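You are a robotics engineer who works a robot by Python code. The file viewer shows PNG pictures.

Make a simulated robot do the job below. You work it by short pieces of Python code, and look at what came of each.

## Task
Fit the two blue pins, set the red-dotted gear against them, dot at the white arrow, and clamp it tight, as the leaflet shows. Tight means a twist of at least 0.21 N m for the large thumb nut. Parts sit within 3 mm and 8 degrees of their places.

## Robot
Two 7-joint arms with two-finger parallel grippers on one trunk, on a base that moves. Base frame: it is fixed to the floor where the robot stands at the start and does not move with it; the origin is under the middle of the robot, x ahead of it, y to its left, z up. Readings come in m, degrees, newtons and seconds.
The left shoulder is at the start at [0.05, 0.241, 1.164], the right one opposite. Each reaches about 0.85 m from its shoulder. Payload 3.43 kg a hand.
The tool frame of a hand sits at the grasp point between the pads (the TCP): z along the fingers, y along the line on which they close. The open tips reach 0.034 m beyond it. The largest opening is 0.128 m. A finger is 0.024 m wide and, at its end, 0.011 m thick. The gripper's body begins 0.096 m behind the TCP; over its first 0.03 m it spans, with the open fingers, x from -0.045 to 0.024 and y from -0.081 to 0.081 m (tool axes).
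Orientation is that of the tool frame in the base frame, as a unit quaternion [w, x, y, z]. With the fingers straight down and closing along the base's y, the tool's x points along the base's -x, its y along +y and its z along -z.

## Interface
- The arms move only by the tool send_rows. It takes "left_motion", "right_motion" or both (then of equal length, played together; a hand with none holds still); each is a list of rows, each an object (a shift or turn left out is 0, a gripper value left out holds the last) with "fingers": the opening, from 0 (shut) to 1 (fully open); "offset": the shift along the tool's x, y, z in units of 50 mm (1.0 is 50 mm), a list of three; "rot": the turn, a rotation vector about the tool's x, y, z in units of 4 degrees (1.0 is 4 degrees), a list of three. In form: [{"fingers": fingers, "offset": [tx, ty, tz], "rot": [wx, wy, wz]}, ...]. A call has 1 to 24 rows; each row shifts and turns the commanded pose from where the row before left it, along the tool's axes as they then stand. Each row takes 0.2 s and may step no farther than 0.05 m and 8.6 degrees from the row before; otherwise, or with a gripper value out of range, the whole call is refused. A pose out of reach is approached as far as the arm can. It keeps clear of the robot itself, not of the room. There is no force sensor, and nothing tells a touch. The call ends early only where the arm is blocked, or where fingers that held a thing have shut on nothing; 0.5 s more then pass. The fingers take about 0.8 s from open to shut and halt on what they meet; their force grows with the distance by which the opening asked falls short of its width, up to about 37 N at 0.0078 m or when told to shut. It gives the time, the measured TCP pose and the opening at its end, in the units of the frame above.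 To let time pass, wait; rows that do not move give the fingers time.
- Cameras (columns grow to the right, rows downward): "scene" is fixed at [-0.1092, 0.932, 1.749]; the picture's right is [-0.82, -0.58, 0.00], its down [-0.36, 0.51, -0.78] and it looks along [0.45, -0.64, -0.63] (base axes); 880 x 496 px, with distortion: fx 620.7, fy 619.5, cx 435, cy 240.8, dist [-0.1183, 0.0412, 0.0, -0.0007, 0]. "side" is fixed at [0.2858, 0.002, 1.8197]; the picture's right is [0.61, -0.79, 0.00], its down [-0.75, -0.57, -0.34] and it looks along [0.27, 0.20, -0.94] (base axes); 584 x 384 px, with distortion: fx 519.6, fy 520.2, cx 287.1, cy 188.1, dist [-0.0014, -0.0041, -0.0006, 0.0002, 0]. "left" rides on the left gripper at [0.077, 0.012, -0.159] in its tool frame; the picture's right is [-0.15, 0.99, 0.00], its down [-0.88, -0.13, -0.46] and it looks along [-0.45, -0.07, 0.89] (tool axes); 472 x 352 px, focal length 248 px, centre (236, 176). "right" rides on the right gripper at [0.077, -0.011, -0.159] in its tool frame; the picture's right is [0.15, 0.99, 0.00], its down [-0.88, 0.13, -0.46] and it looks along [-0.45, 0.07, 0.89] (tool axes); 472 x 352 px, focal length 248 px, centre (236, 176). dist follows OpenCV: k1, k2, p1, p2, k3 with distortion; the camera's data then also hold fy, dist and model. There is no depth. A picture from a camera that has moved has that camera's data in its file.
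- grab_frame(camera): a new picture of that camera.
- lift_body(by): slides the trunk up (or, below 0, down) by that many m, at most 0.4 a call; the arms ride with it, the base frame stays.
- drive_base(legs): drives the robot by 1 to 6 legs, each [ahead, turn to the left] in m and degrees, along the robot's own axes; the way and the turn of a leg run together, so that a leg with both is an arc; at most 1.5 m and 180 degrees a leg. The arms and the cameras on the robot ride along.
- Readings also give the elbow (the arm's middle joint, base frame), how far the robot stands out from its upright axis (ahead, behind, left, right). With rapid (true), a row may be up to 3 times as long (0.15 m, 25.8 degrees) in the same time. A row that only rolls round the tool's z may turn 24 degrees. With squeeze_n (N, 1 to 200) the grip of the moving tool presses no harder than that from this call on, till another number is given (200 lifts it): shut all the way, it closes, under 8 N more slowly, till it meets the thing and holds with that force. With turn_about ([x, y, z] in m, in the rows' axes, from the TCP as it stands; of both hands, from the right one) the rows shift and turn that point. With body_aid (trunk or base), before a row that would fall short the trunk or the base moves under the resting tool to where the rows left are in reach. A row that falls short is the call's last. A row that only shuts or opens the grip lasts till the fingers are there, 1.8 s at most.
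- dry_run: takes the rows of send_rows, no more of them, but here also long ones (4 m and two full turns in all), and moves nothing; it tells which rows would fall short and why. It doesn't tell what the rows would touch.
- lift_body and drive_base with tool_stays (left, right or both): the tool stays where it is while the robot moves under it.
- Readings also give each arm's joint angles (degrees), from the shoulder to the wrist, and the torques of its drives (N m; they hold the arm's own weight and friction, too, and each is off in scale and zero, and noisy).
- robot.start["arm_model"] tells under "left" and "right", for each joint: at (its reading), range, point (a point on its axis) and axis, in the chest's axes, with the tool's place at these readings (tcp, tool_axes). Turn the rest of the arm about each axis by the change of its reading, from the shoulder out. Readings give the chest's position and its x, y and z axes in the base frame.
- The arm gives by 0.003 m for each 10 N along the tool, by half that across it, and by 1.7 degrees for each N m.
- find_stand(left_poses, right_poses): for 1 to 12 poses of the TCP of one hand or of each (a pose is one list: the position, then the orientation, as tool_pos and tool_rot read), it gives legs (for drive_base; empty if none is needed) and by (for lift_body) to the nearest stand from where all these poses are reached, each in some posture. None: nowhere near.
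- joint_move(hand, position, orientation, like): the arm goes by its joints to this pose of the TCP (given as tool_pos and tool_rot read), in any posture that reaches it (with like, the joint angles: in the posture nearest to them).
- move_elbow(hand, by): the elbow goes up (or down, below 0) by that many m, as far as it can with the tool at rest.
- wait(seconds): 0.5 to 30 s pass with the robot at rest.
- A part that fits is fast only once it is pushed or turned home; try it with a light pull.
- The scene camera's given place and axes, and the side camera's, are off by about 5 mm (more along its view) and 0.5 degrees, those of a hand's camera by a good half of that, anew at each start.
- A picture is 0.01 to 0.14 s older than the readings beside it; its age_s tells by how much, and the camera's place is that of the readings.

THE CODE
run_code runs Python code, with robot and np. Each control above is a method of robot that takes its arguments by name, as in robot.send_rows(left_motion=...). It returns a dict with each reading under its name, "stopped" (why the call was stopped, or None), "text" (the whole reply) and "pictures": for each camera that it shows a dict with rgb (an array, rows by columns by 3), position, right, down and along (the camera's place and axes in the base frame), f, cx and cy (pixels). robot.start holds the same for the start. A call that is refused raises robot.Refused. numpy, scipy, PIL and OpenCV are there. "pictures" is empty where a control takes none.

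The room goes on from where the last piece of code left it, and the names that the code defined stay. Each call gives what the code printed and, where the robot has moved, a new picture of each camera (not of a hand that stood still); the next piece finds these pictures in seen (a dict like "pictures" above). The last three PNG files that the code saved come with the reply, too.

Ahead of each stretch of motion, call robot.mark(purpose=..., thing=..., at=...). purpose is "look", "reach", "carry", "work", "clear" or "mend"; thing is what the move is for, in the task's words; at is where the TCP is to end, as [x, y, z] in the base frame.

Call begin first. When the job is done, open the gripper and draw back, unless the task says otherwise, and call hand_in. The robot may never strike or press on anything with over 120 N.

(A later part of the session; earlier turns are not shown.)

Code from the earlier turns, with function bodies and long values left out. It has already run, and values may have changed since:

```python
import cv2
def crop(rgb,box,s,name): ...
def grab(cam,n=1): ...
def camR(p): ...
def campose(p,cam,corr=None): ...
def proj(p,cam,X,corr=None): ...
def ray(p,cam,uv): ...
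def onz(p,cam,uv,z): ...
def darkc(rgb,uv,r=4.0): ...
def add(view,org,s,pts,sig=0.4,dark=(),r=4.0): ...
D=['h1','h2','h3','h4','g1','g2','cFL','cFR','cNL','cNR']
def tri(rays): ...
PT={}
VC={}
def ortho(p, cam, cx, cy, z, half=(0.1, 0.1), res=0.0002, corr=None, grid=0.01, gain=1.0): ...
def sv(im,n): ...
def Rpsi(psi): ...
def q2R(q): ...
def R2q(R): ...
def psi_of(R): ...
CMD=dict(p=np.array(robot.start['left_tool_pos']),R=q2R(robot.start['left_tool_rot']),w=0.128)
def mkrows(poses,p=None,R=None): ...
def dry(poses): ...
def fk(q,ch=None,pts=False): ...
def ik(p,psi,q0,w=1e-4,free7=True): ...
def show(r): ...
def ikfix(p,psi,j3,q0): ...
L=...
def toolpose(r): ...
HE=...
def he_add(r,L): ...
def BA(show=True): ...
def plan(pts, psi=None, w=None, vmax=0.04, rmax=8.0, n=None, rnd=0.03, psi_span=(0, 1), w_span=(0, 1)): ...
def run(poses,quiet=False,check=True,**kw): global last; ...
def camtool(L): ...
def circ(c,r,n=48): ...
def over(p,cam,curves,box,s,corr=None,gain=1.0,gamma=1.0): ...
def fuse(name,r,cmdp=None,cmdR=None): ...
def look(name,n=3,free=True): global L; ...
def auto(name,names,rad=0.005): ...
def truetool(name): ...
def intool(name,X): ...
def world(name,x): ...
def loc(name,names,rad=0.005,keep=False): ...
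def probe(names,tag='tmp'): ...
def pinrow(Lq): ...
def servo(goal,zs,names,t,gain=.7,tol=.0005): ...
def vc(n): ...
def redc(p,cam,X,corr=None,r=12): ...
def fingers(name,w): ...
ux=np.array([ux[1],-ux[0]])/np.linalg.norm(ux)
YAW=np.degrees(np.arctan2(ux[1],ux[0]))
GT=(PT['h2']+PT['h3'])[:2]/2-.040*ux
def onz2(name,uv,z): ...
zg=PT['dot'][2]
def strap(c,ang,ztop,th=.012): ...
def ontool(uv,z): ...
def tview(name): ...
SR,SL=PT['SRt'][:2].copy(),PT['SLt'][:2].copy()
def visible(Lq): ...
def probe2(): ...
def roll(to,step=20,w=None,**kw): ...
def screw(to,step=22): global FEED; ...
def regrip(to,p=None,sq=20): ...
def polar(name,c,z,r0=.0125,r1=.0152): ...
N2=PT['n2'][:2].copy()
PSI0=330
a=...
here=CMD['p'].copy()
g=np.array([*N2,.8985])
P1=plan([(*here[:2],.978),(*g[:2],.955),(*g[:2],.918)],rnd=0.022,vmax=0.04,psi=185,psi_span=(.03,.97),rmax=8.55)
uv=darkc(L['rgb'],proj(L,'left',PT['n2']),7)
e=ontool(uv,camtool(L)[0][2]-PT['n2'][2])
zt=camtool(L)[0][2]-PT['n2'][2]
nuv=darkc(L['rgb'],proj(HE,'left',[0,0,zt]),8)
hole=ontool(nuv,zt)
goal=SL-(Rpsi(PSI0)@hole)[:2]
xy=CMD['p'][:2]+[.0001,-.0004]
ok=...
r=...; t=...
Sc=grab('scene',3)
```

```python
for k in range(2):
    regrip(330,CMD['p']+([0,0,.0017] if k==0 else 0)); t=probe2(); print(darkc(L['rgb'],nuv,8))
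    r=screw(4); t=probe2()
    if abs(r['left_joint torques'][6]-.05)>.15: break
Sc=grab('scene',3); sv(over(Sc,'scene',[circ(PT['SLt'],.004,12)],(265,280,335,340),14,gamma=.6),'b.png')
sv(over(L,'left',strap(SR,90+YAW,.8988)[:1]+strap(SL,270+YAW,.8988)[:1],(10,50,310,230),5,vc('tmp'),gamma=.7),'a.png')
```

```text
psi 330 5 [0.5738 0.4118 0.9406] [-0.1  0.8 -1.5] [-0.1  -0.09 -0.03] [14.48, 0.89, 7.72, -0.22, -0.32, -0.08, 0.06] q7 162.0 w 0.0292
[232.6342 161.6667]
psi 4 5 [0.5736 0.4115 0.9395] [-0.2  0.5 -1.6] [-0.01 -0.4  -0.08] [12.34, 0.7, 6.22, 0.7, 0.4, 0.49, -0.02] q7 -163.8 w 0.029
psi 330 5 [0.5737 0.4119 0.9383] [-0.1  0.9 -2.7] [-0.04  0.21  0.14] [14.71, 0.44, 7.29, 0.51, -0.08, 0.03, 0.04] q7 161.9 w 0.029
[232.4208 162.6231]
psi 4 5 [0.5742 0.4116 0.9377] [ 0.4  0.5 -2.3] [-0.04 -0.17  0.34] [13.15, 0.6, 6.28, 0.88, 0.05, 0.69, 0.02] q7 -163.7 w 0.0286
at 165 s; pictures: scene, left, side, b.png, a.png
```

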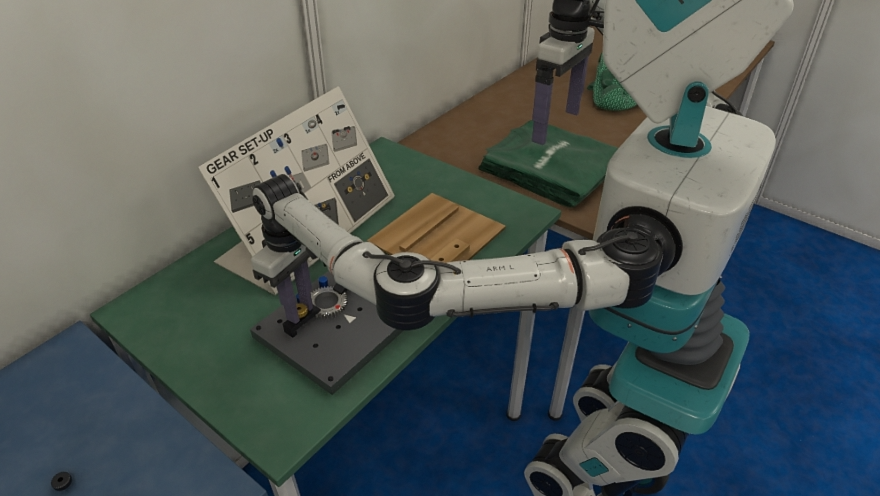

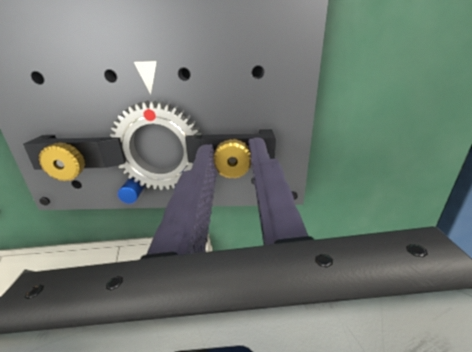

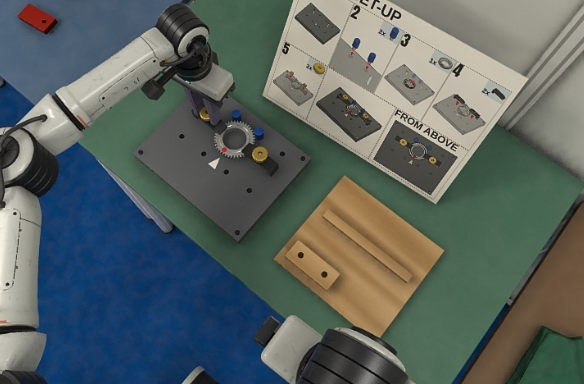

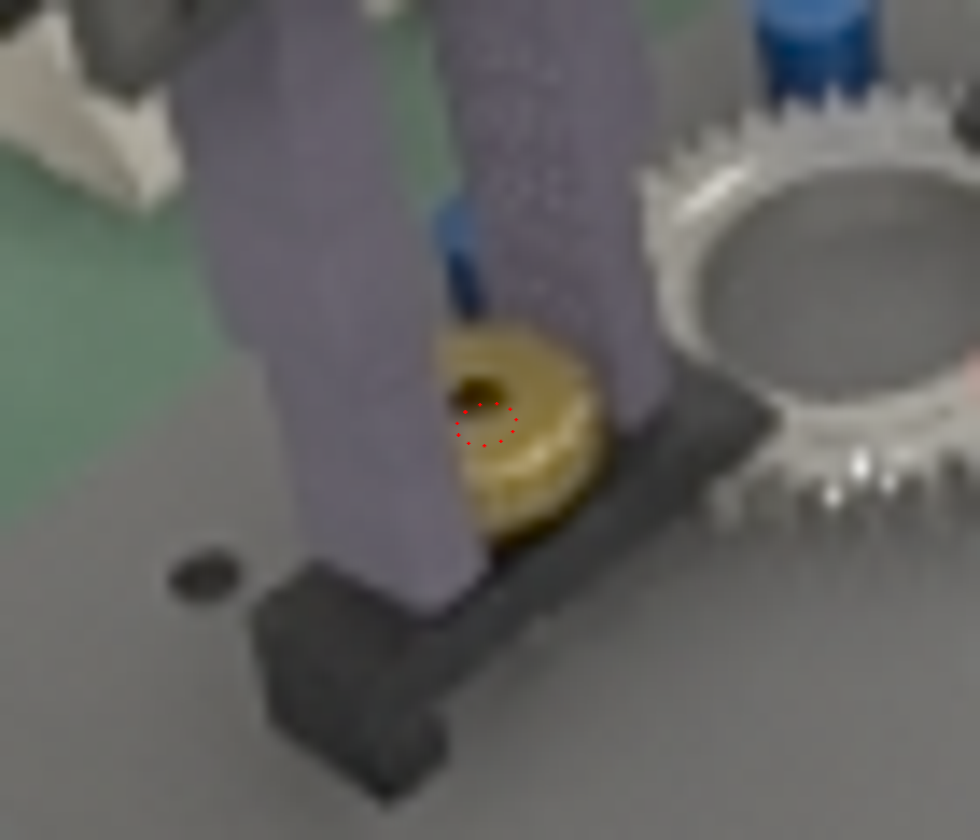

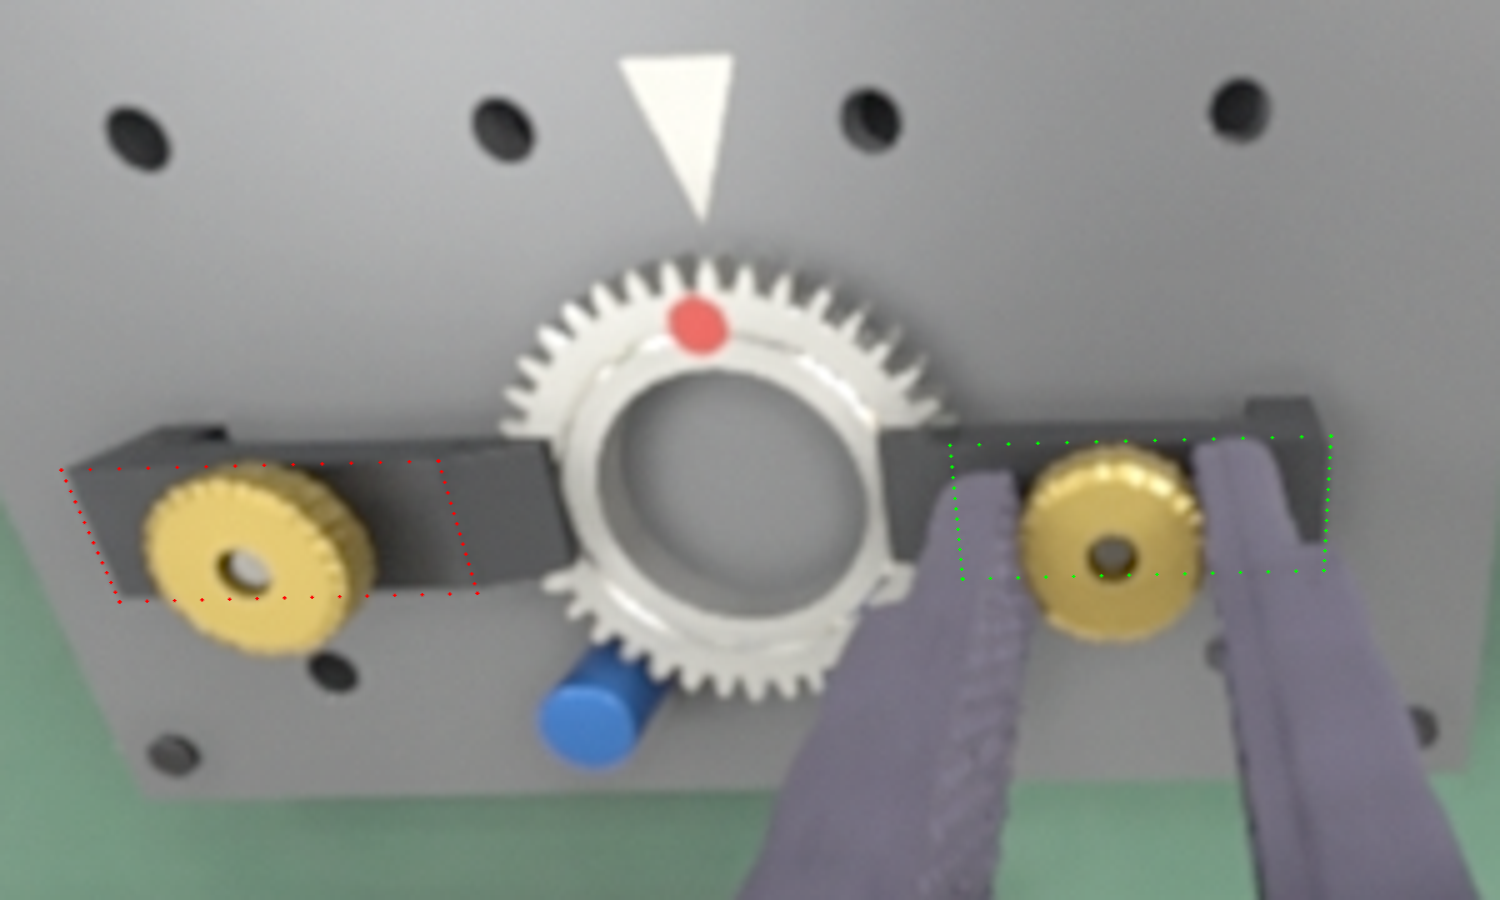

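```python
regrip(330,CMD['p']+[0,0,.0012]); t=probe2(); print(darkc(L['rgb'],nuv,8))
for to in (176,132,88,46,4):
    r=screw(to); t=probe2()
    if abs(r['left_joint torques'][6]-.05)>.12: break
Sc=grab('scene',3); sv(over(Sc,'scene',[circ((*SL,.9155),.015,24)],(265,280,335,340),14,gamma=.6),'b.png')
sv(over(L,'left',strap(SR,90+YAW,.8988)[:1]+strap(SL,270+YAW,.8988)[:1],(80,20,400,260),4,vc('tmp'),gamma=.7),'a.png')
```

```text
psi 330 5 [0.5732 0.4122 0.9381] [-0.7  1.1 -3. ] [-0.18  0.04  0.58] [14.44, -0.09, 7.23, 0.05, -0.16, 0.04, 0.03] q7 162.4 w 0.0283
[232.7684 162.715 ]
psi 176 6 [0.5755 0.4116 0.9378] [ 1.6  0.5 -2.8] [ 0.04 -0.27  0.02] [13.62, 0.39, 7.05, 0.22, 0.0, 0.59, -0.01] q7 8.0 w 0.0283
psi 132 5 [0.5751 0.4107 0.9375] [ 1.3 -0.3 -3. ] [-0.14 -0.23  0.17] [13.58, 0.74, 6.48, -0.14, -0.38, 0.91, 0.03] q7 -35.6 w 0.0283
psi 88 3 [0.5742 0.4106 0.9371] [ 0.4 -0.5 -3.2] [-0.21 -0.14  0.2 ] [14.56, 1.43, 6.65, 0.16, -0.83, 0.56, 0.03] q7 -79.8 w 0.0285
psi 46 4 [0.5736 0.4109 0.9375] [-0.2 -0.2 -2.7] [-0.26  0.13  0.42] [13.89, 0.54, 6.15, -0.89, -1.08, -0.03, 0.04] q7 -121.8 w 0.0285
psi 4 5 [0.5731 0.4116 0.9374] [-0.7  0.6 -2.7] [-0.21  0.1   0.17] [14.59, 0.95, 7.45, -0.41, -0.81, -0.27, -0.02] q7 -164.1 w 0.0283
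at 175 s; pictures: scene, side, b.png, a.png
```

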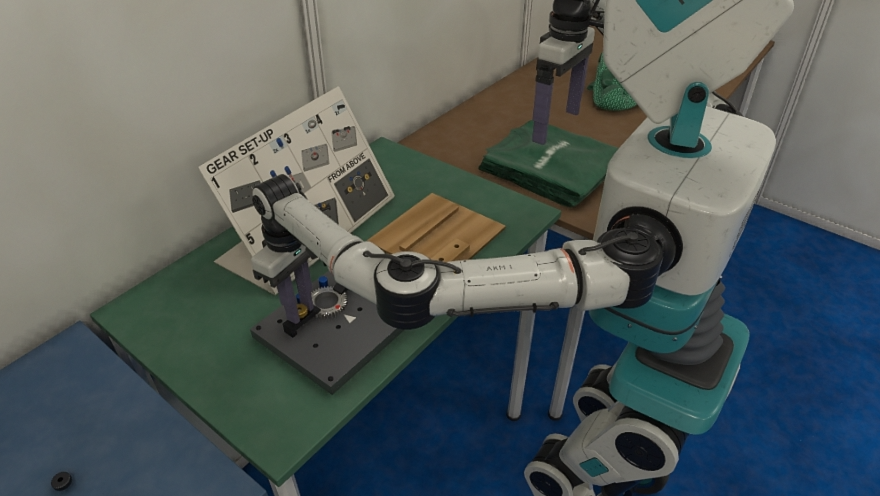

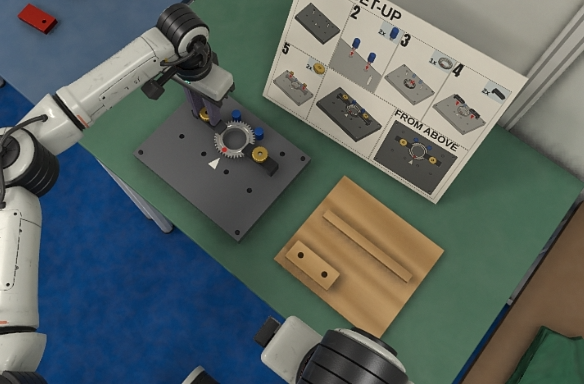

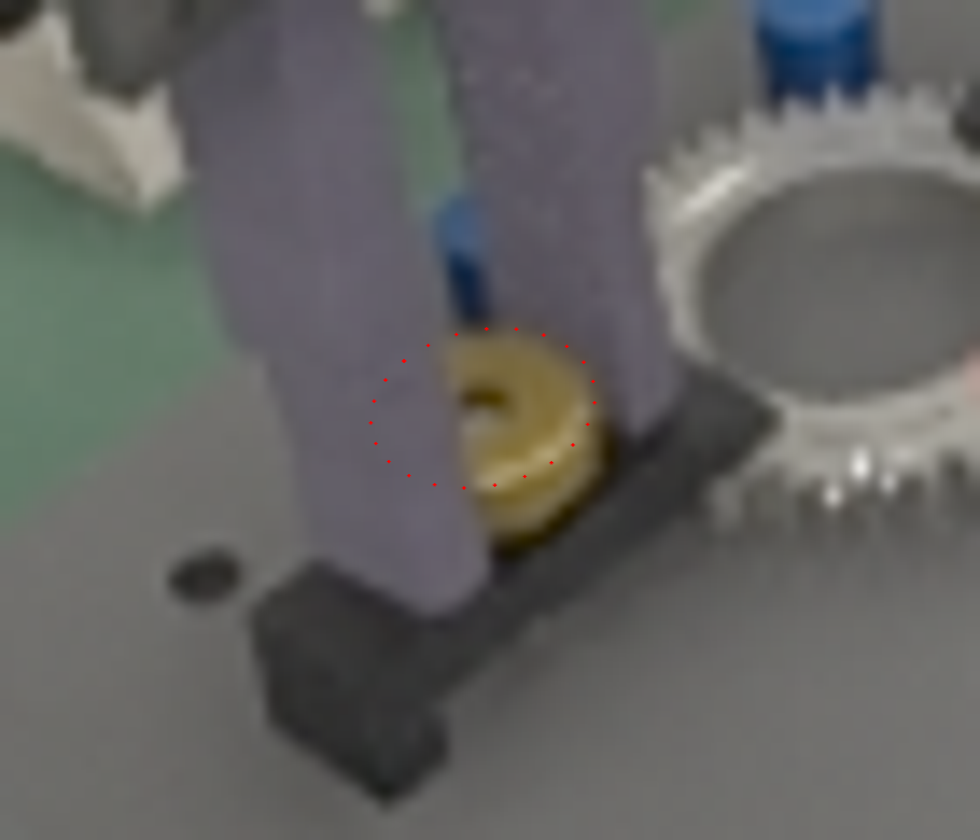

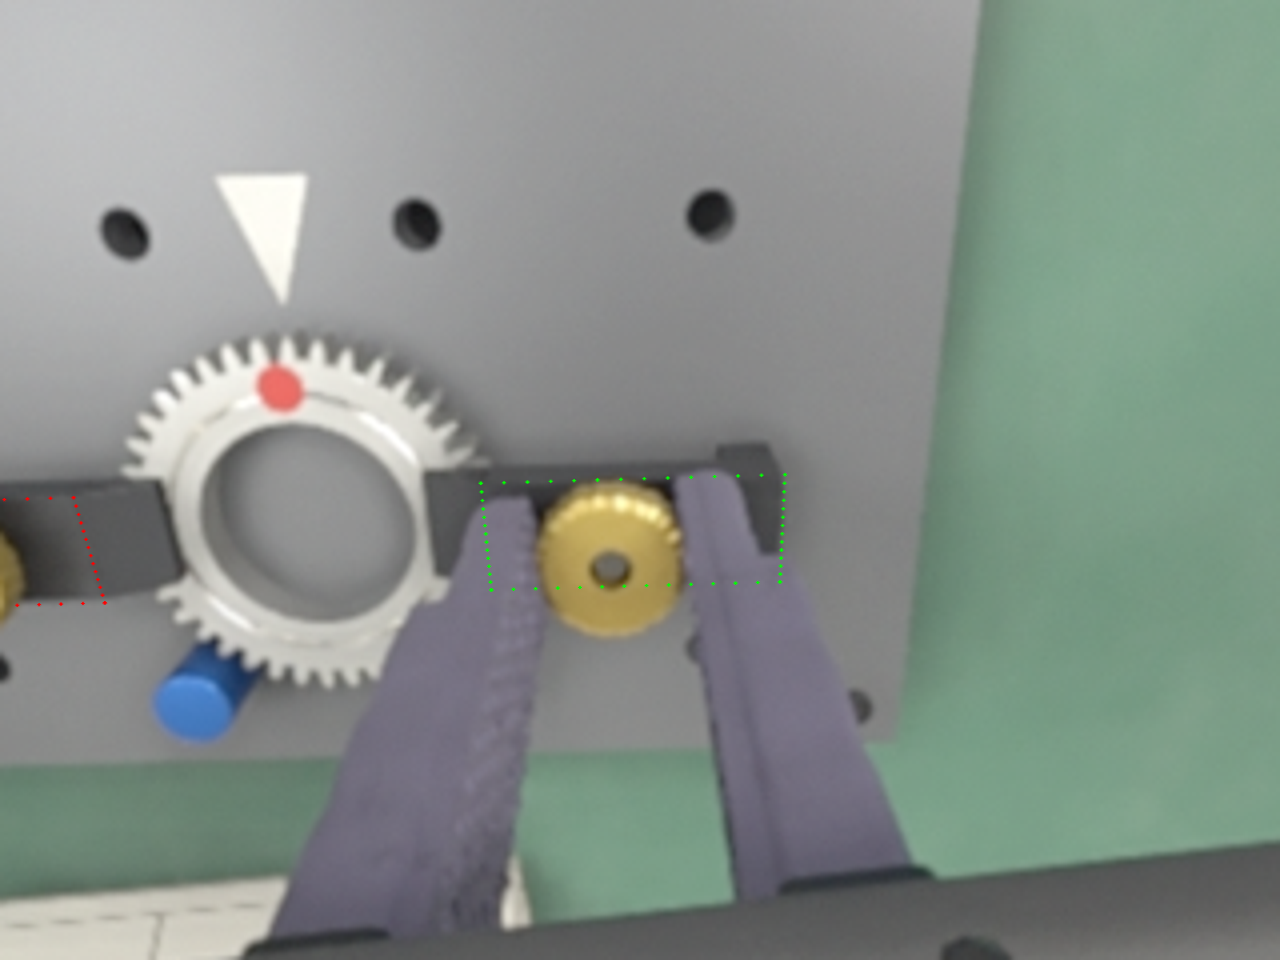

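```python
PITCH=.0008
regrip(330,CMD['p']+[.0005,-.0005,.001]); t=probe2()
for to in (264,220,176,132,88,46):
    r=screw(to); t=probe2()
    if abs(r['left_joint torques'][6]-.05)>.11: break
Sc=grab('scene',3); sv(over(Sc,'scene',[circ((*SL,.9155),.015,24)],(265,280,335,340),14,gamma=.6),'b.png')
sv(over(L,'left',strap(SR,90+YAW,.8988)[:1]+strap(SL,270+YAW,.8988)[:1],(80,20,400,260),4,vc('tmp'),gamma=.7),'a.png')
```

```text
psi 330 6 [0.5744 0.4115 0.9379] [ 0.   0.9 -3.1] [ 0.03 -0.15  0.71] [14.69, 0.29, 7.26, 0.62, -0.11, 0.05, 0.1] q7 162.8 w 0.0287
psi 264 4 [0.5742 0.4117 0.9381] [-0.1  1.1 -2.8] [-0.1  -0.2   0.28] [14.35, 0.73, 7.87, 0.63, -0.2, -0.16, -0.02] q7 96.3 w 0.0289
psi 220 6 [0.5744 0.4117 0.9378] [ 0.   1.2 -3. ] [-0.24  0.02  0.43] [14.24, 0.28, 7.94, 0.57, -0.14, -0.09, 0.07] q7 52.3 w 0.0289
psi 176 5 [0.5741 0.4117 0.9375] [-0.3  1.2 -3.2] [-0.06 -0.22  0.59] [15.6, 0.39, 8.37, 0.31, 0.02, 0.03, -0.07] q7 8.7 w 0.0289
at 183 s; pictures: scene, left, side, b.png, a.png
```

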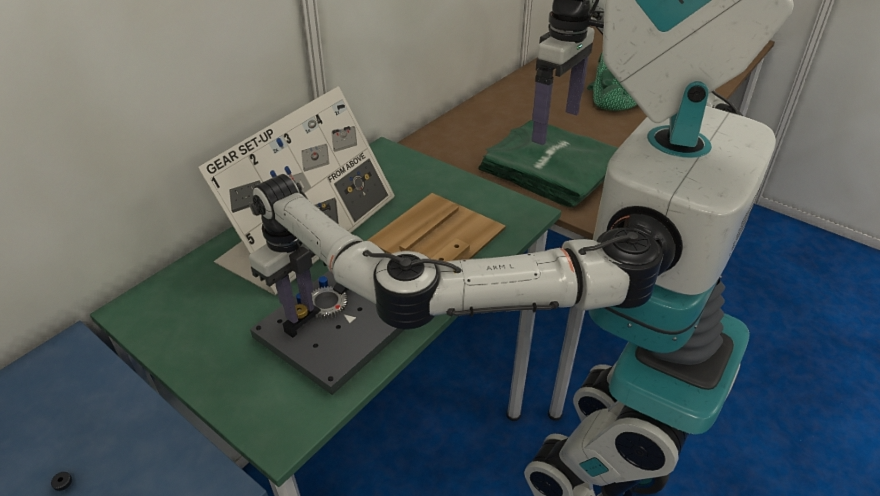

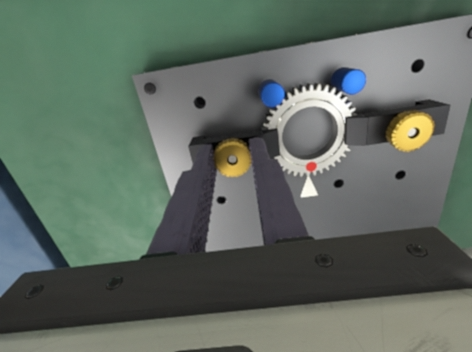

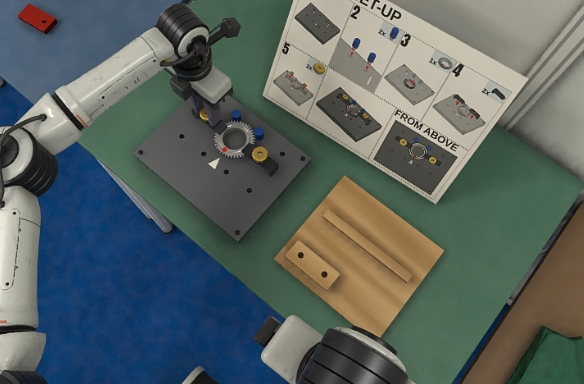

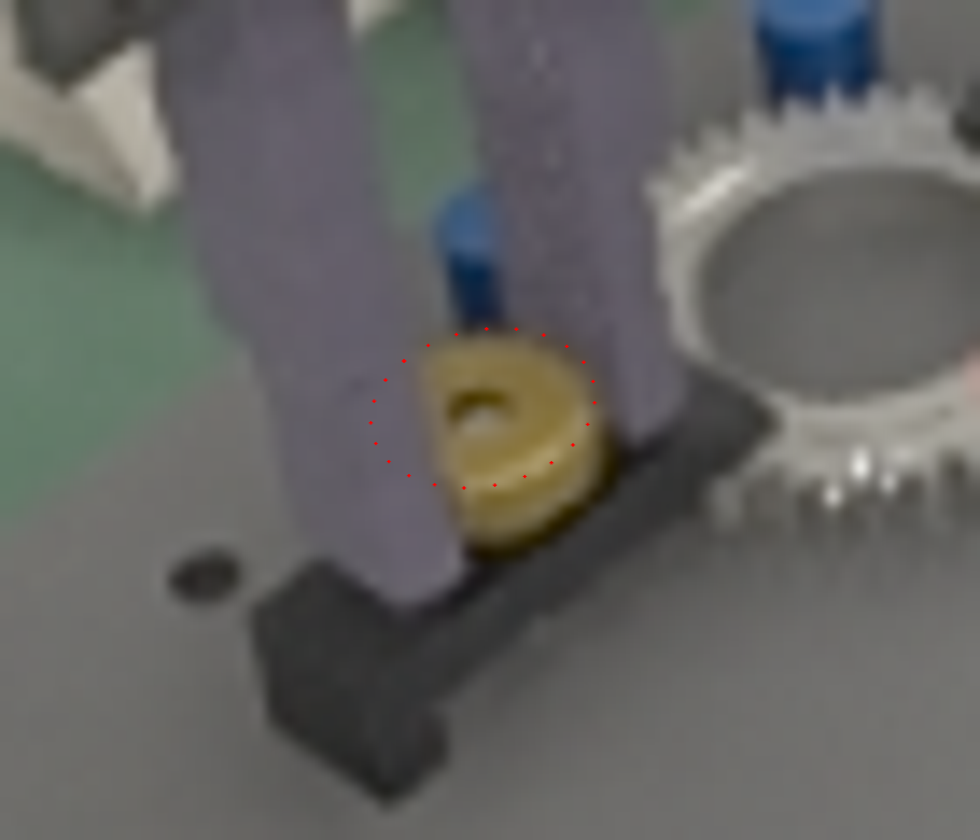

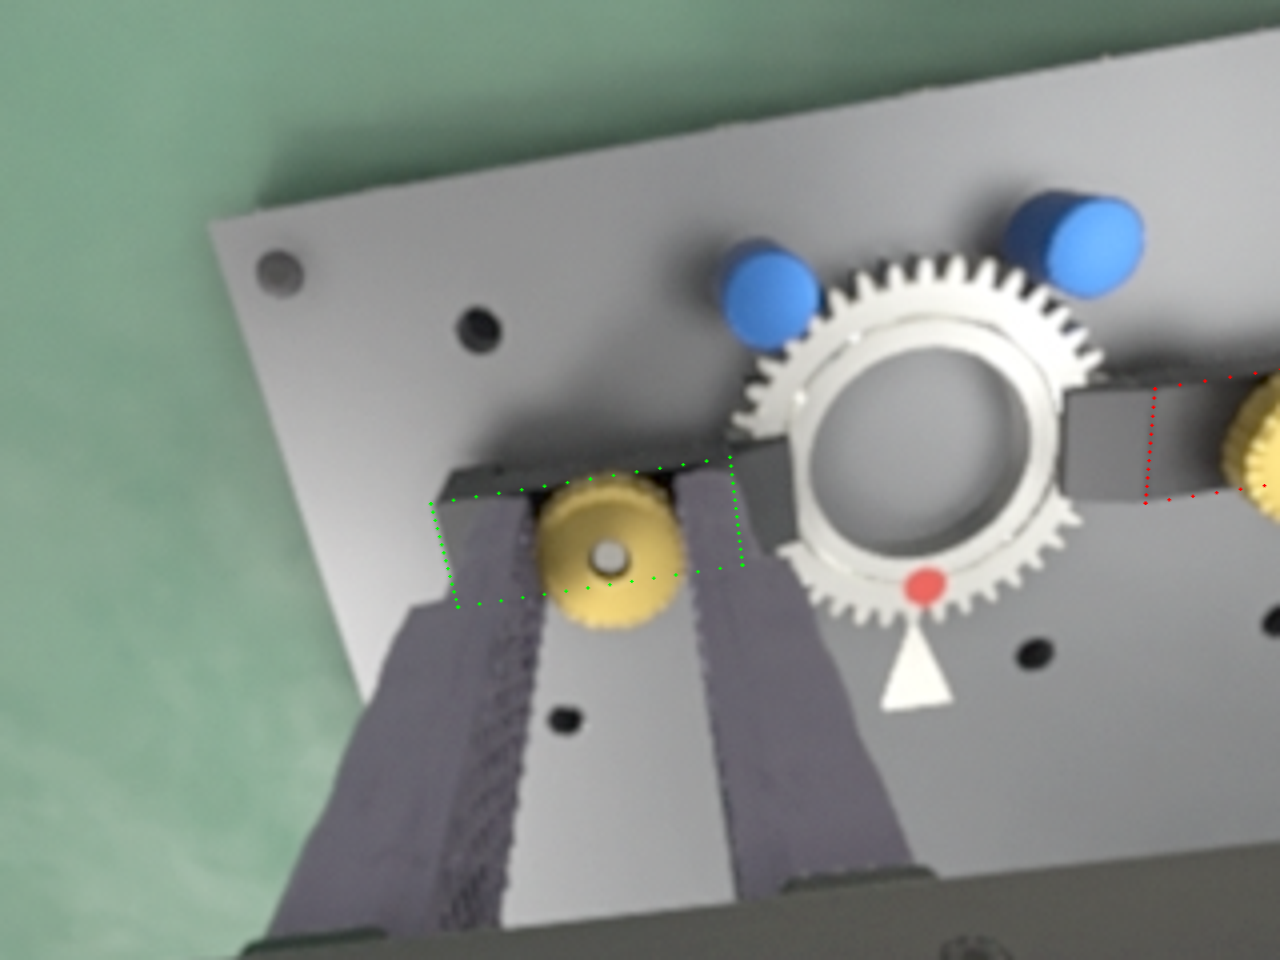

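```python
strips=[polar('tmp',SL,.9158)]
p=CMD['p'].copy()
for i in range(14):
    r=run([(p,CMD['psi']-(8 if last['left_joint torques'][6]>-.15 else 5),0.0)],quiet=True,squeeze_n=200); probe2(); strips.append(polar('tmp',SL,.9158))
    if r['left_joint torques'][6]<-.36: break
sv(cv2.resize(np.clip(np.vstack(strips)*1.2,0,255).astype(np.uint8),None,fx=2,fy=2,interpolation=cv2.INTER_CUBIC),'b.png')
sv(over(L,'left',strap(SR,90+YAW,.8988)[:1]+strap(SL,270+YAW,.8988)[:1],(140,20,460,260),4,vc('tmp'),gamma=.7),'a.png')
```

```text
psi 168 7 [0.5743 0.4118 0.9375] [-0.   1.2 -3.2] [ 0.05 -0.08  0.91] [15.78, 0.02, 8.06, 0.31, -0.42, 0.04, -0.11] q7 1.0 w 0.0287
psi 160 5 [0.5743 0.4117 0.9375] [-0.   1.1 -3.2] [ 0.01 -0.1   1.19] [15.93, 0.23, 8.98, -0.01, -0.36, -0.02, -0.26] q7 -6.8 w 0.0287
psi 155 6 [0.5743 0.4116 0.9375] [-0.1  1.1 -3.2] [ 0.01 -0.12  1.24] [15.76, 0.11, 8.69, 0.36, -0.51, -0.14, -0.37] q7 -11.7 w 0.0287
at 185 s; pictures: scene, left, side, b.png, a.png
```

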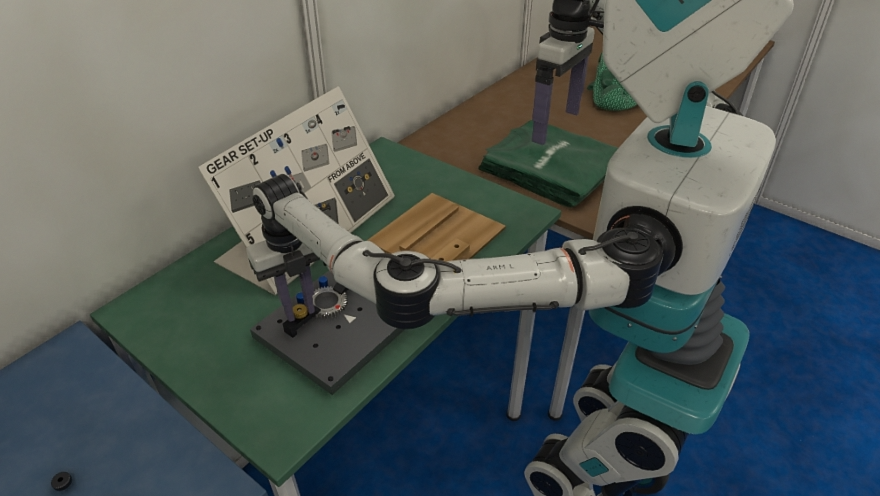

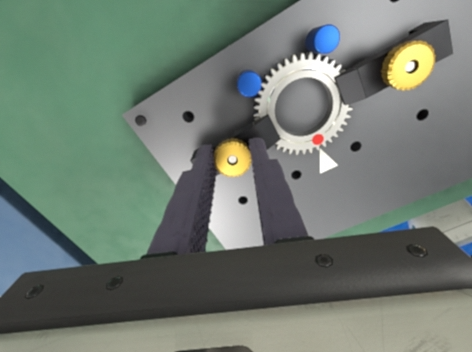

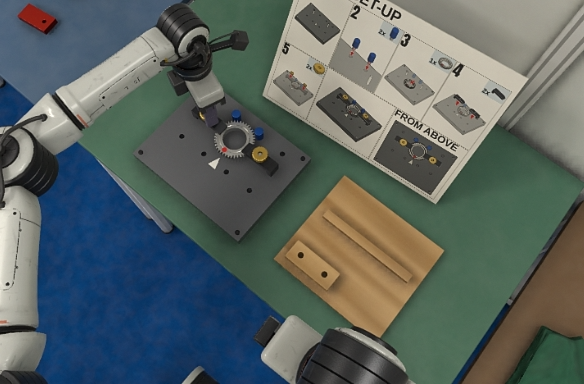

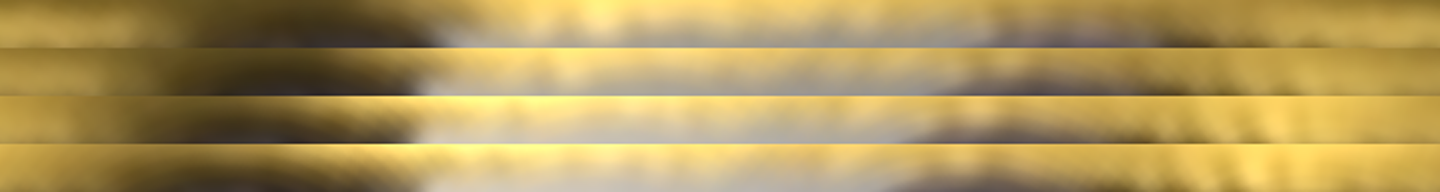

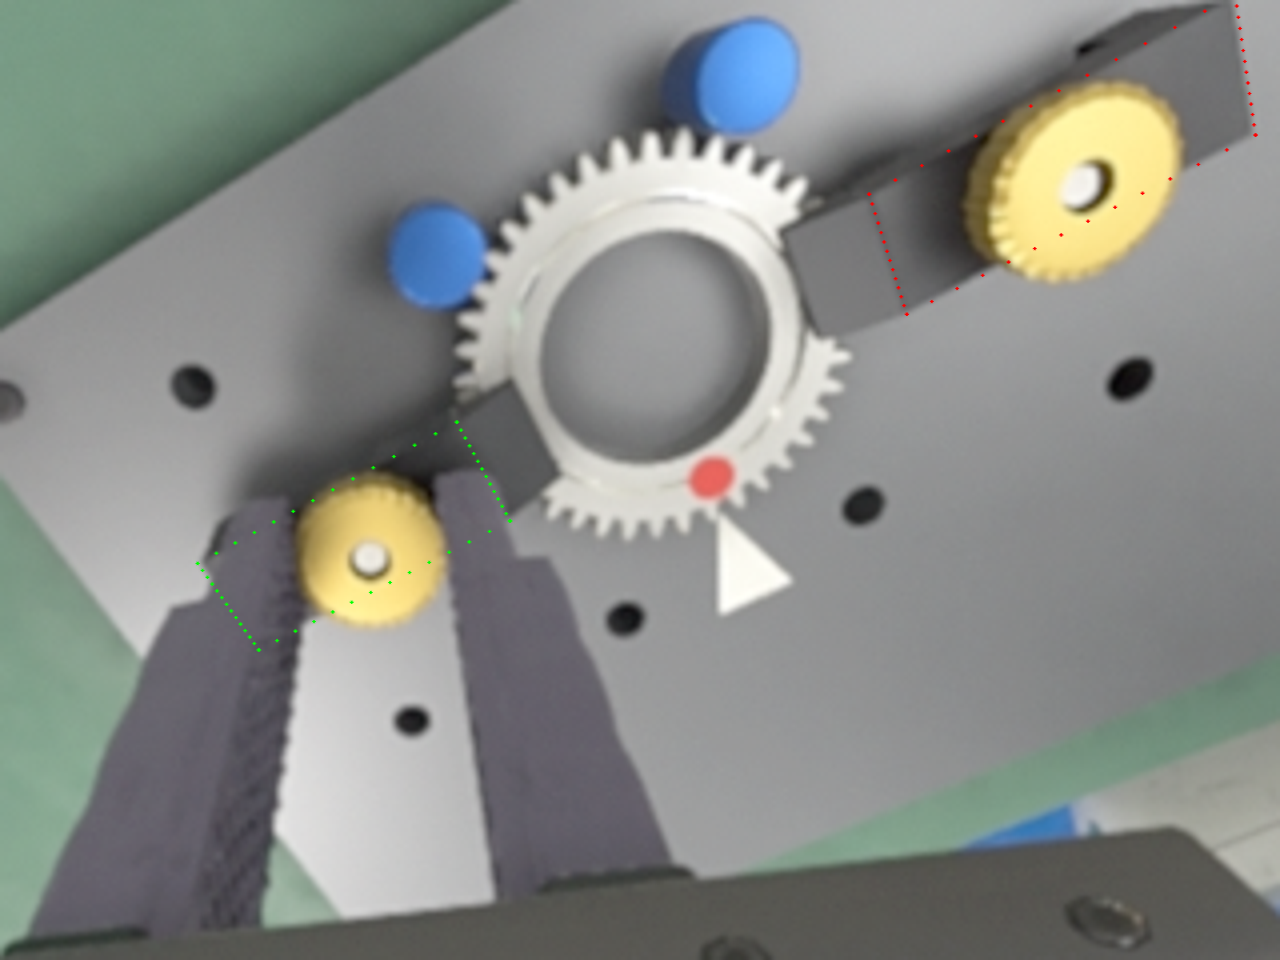

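```python
here=CMD['p'].copy(); end=np.array([.44,.44,1.07])
P1=plan([(*here[:2],1.0),end],rnd=.03,vmax=.035,w=.08,w_span=(.2,.8))
assert 'every row' in robot.dry_run(left_motion=mkrows(P1))['text']
robot.mark(purpose='clear',thing='second thumb nut',at=end.tolist())
r=run([(here,CMD['psi'],0.046)],quiet=True)
r=run(plan([(*here[:2],1.0),end],rnd=.03,vmax=.035,w=.08,w_span=(.2,.8)))
S3=grab('side',8); Sc=grab('scene',6)
cs=strap(SR,90+YAW,.8985)[:1]+strap(SL,270+YAW,.8985)[:1]+[circ((*GT,zg),.041,60),circ((*(GT-.030*ux),zg),.005,12)]+[circ(PT[n]+[0,0,.023],.009,16) for n in('h2','h3')]+[circ((*c,.9155),.015,20) for c in(SL,SR)]
sv(over(S3,'side',cs,(175,85,300,195),10,gamma=.8),'a.png'); sv(over(Sc,'scene',cs,(265,250,385,350),10,gamma=.7),'b.png')
```

```text
t 188.5 stop None pos [0.4391, 0.4381, 1.0666] err mm [-0.9 -1.9 -3.4] rot err [0.05 0.22 0.29] w 0.0803
   q [102.0, 69.8, -80.6, 90.8, -85.3, 110.7, -2.3] tau [9.55, -0.72, 8.75, 0.18, -0.16, -0.06, 0.07] chest [0.0011, 0.0004, 1.1659]
at 188 s; pictures: scene, left, side, a.png, b.png
```

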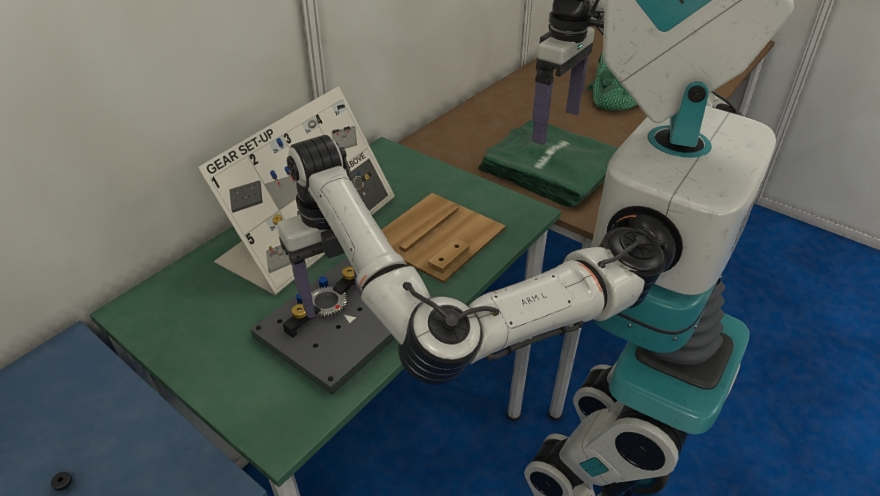

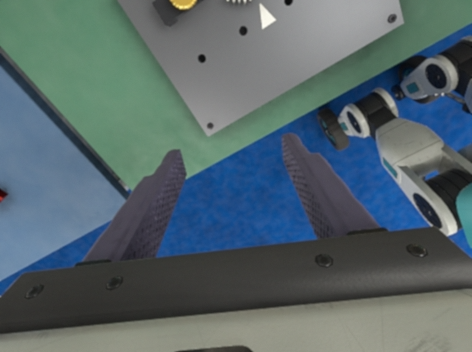

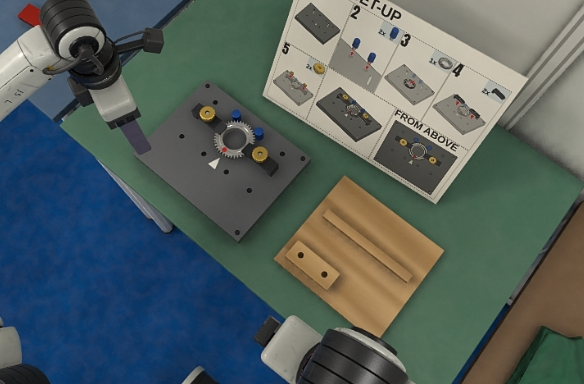

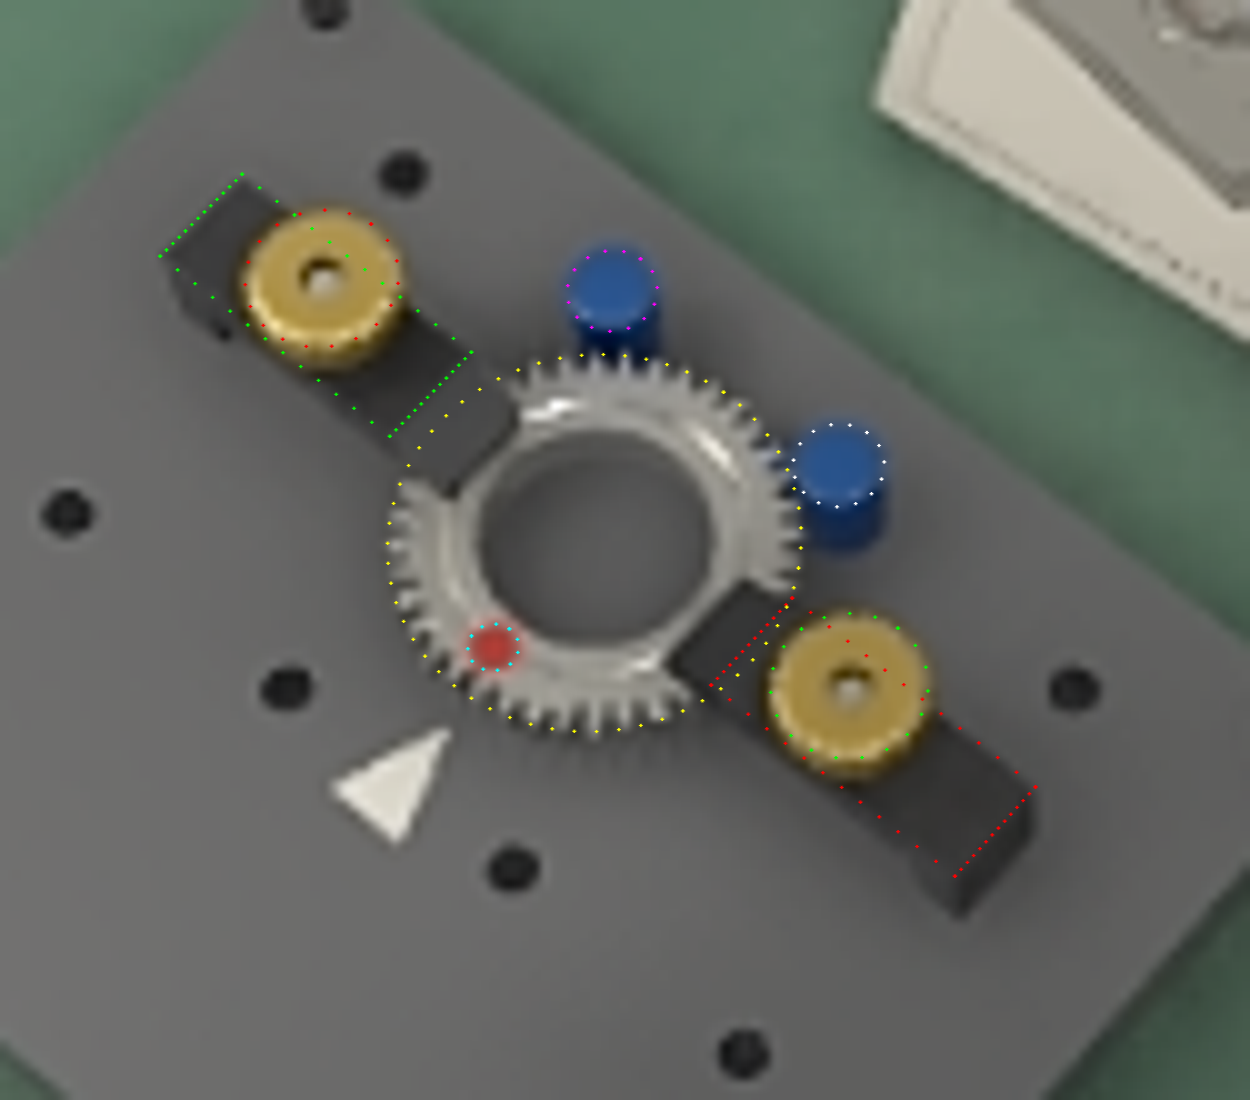

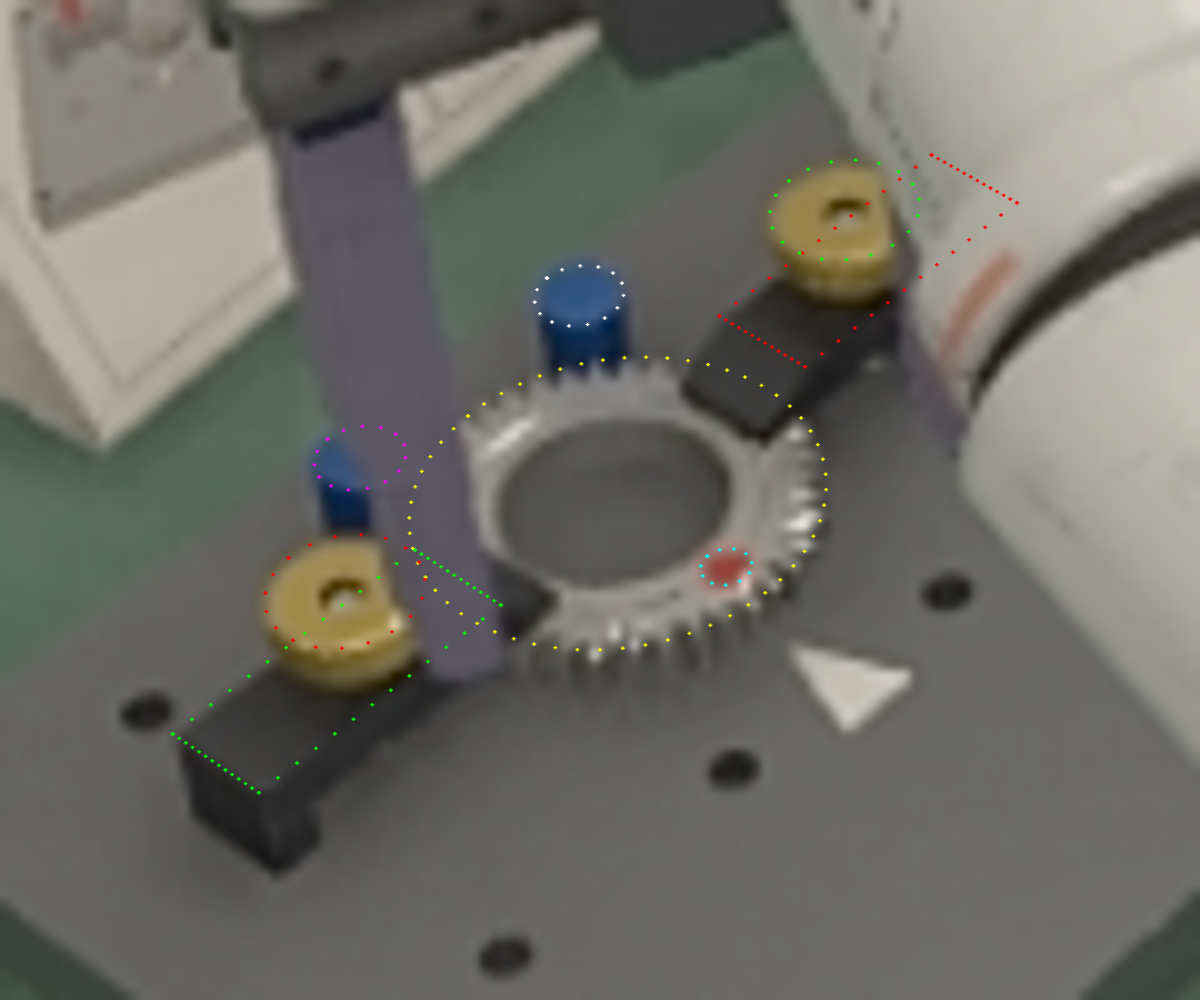

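Request:
hand_in()

```text
Handed in.
```

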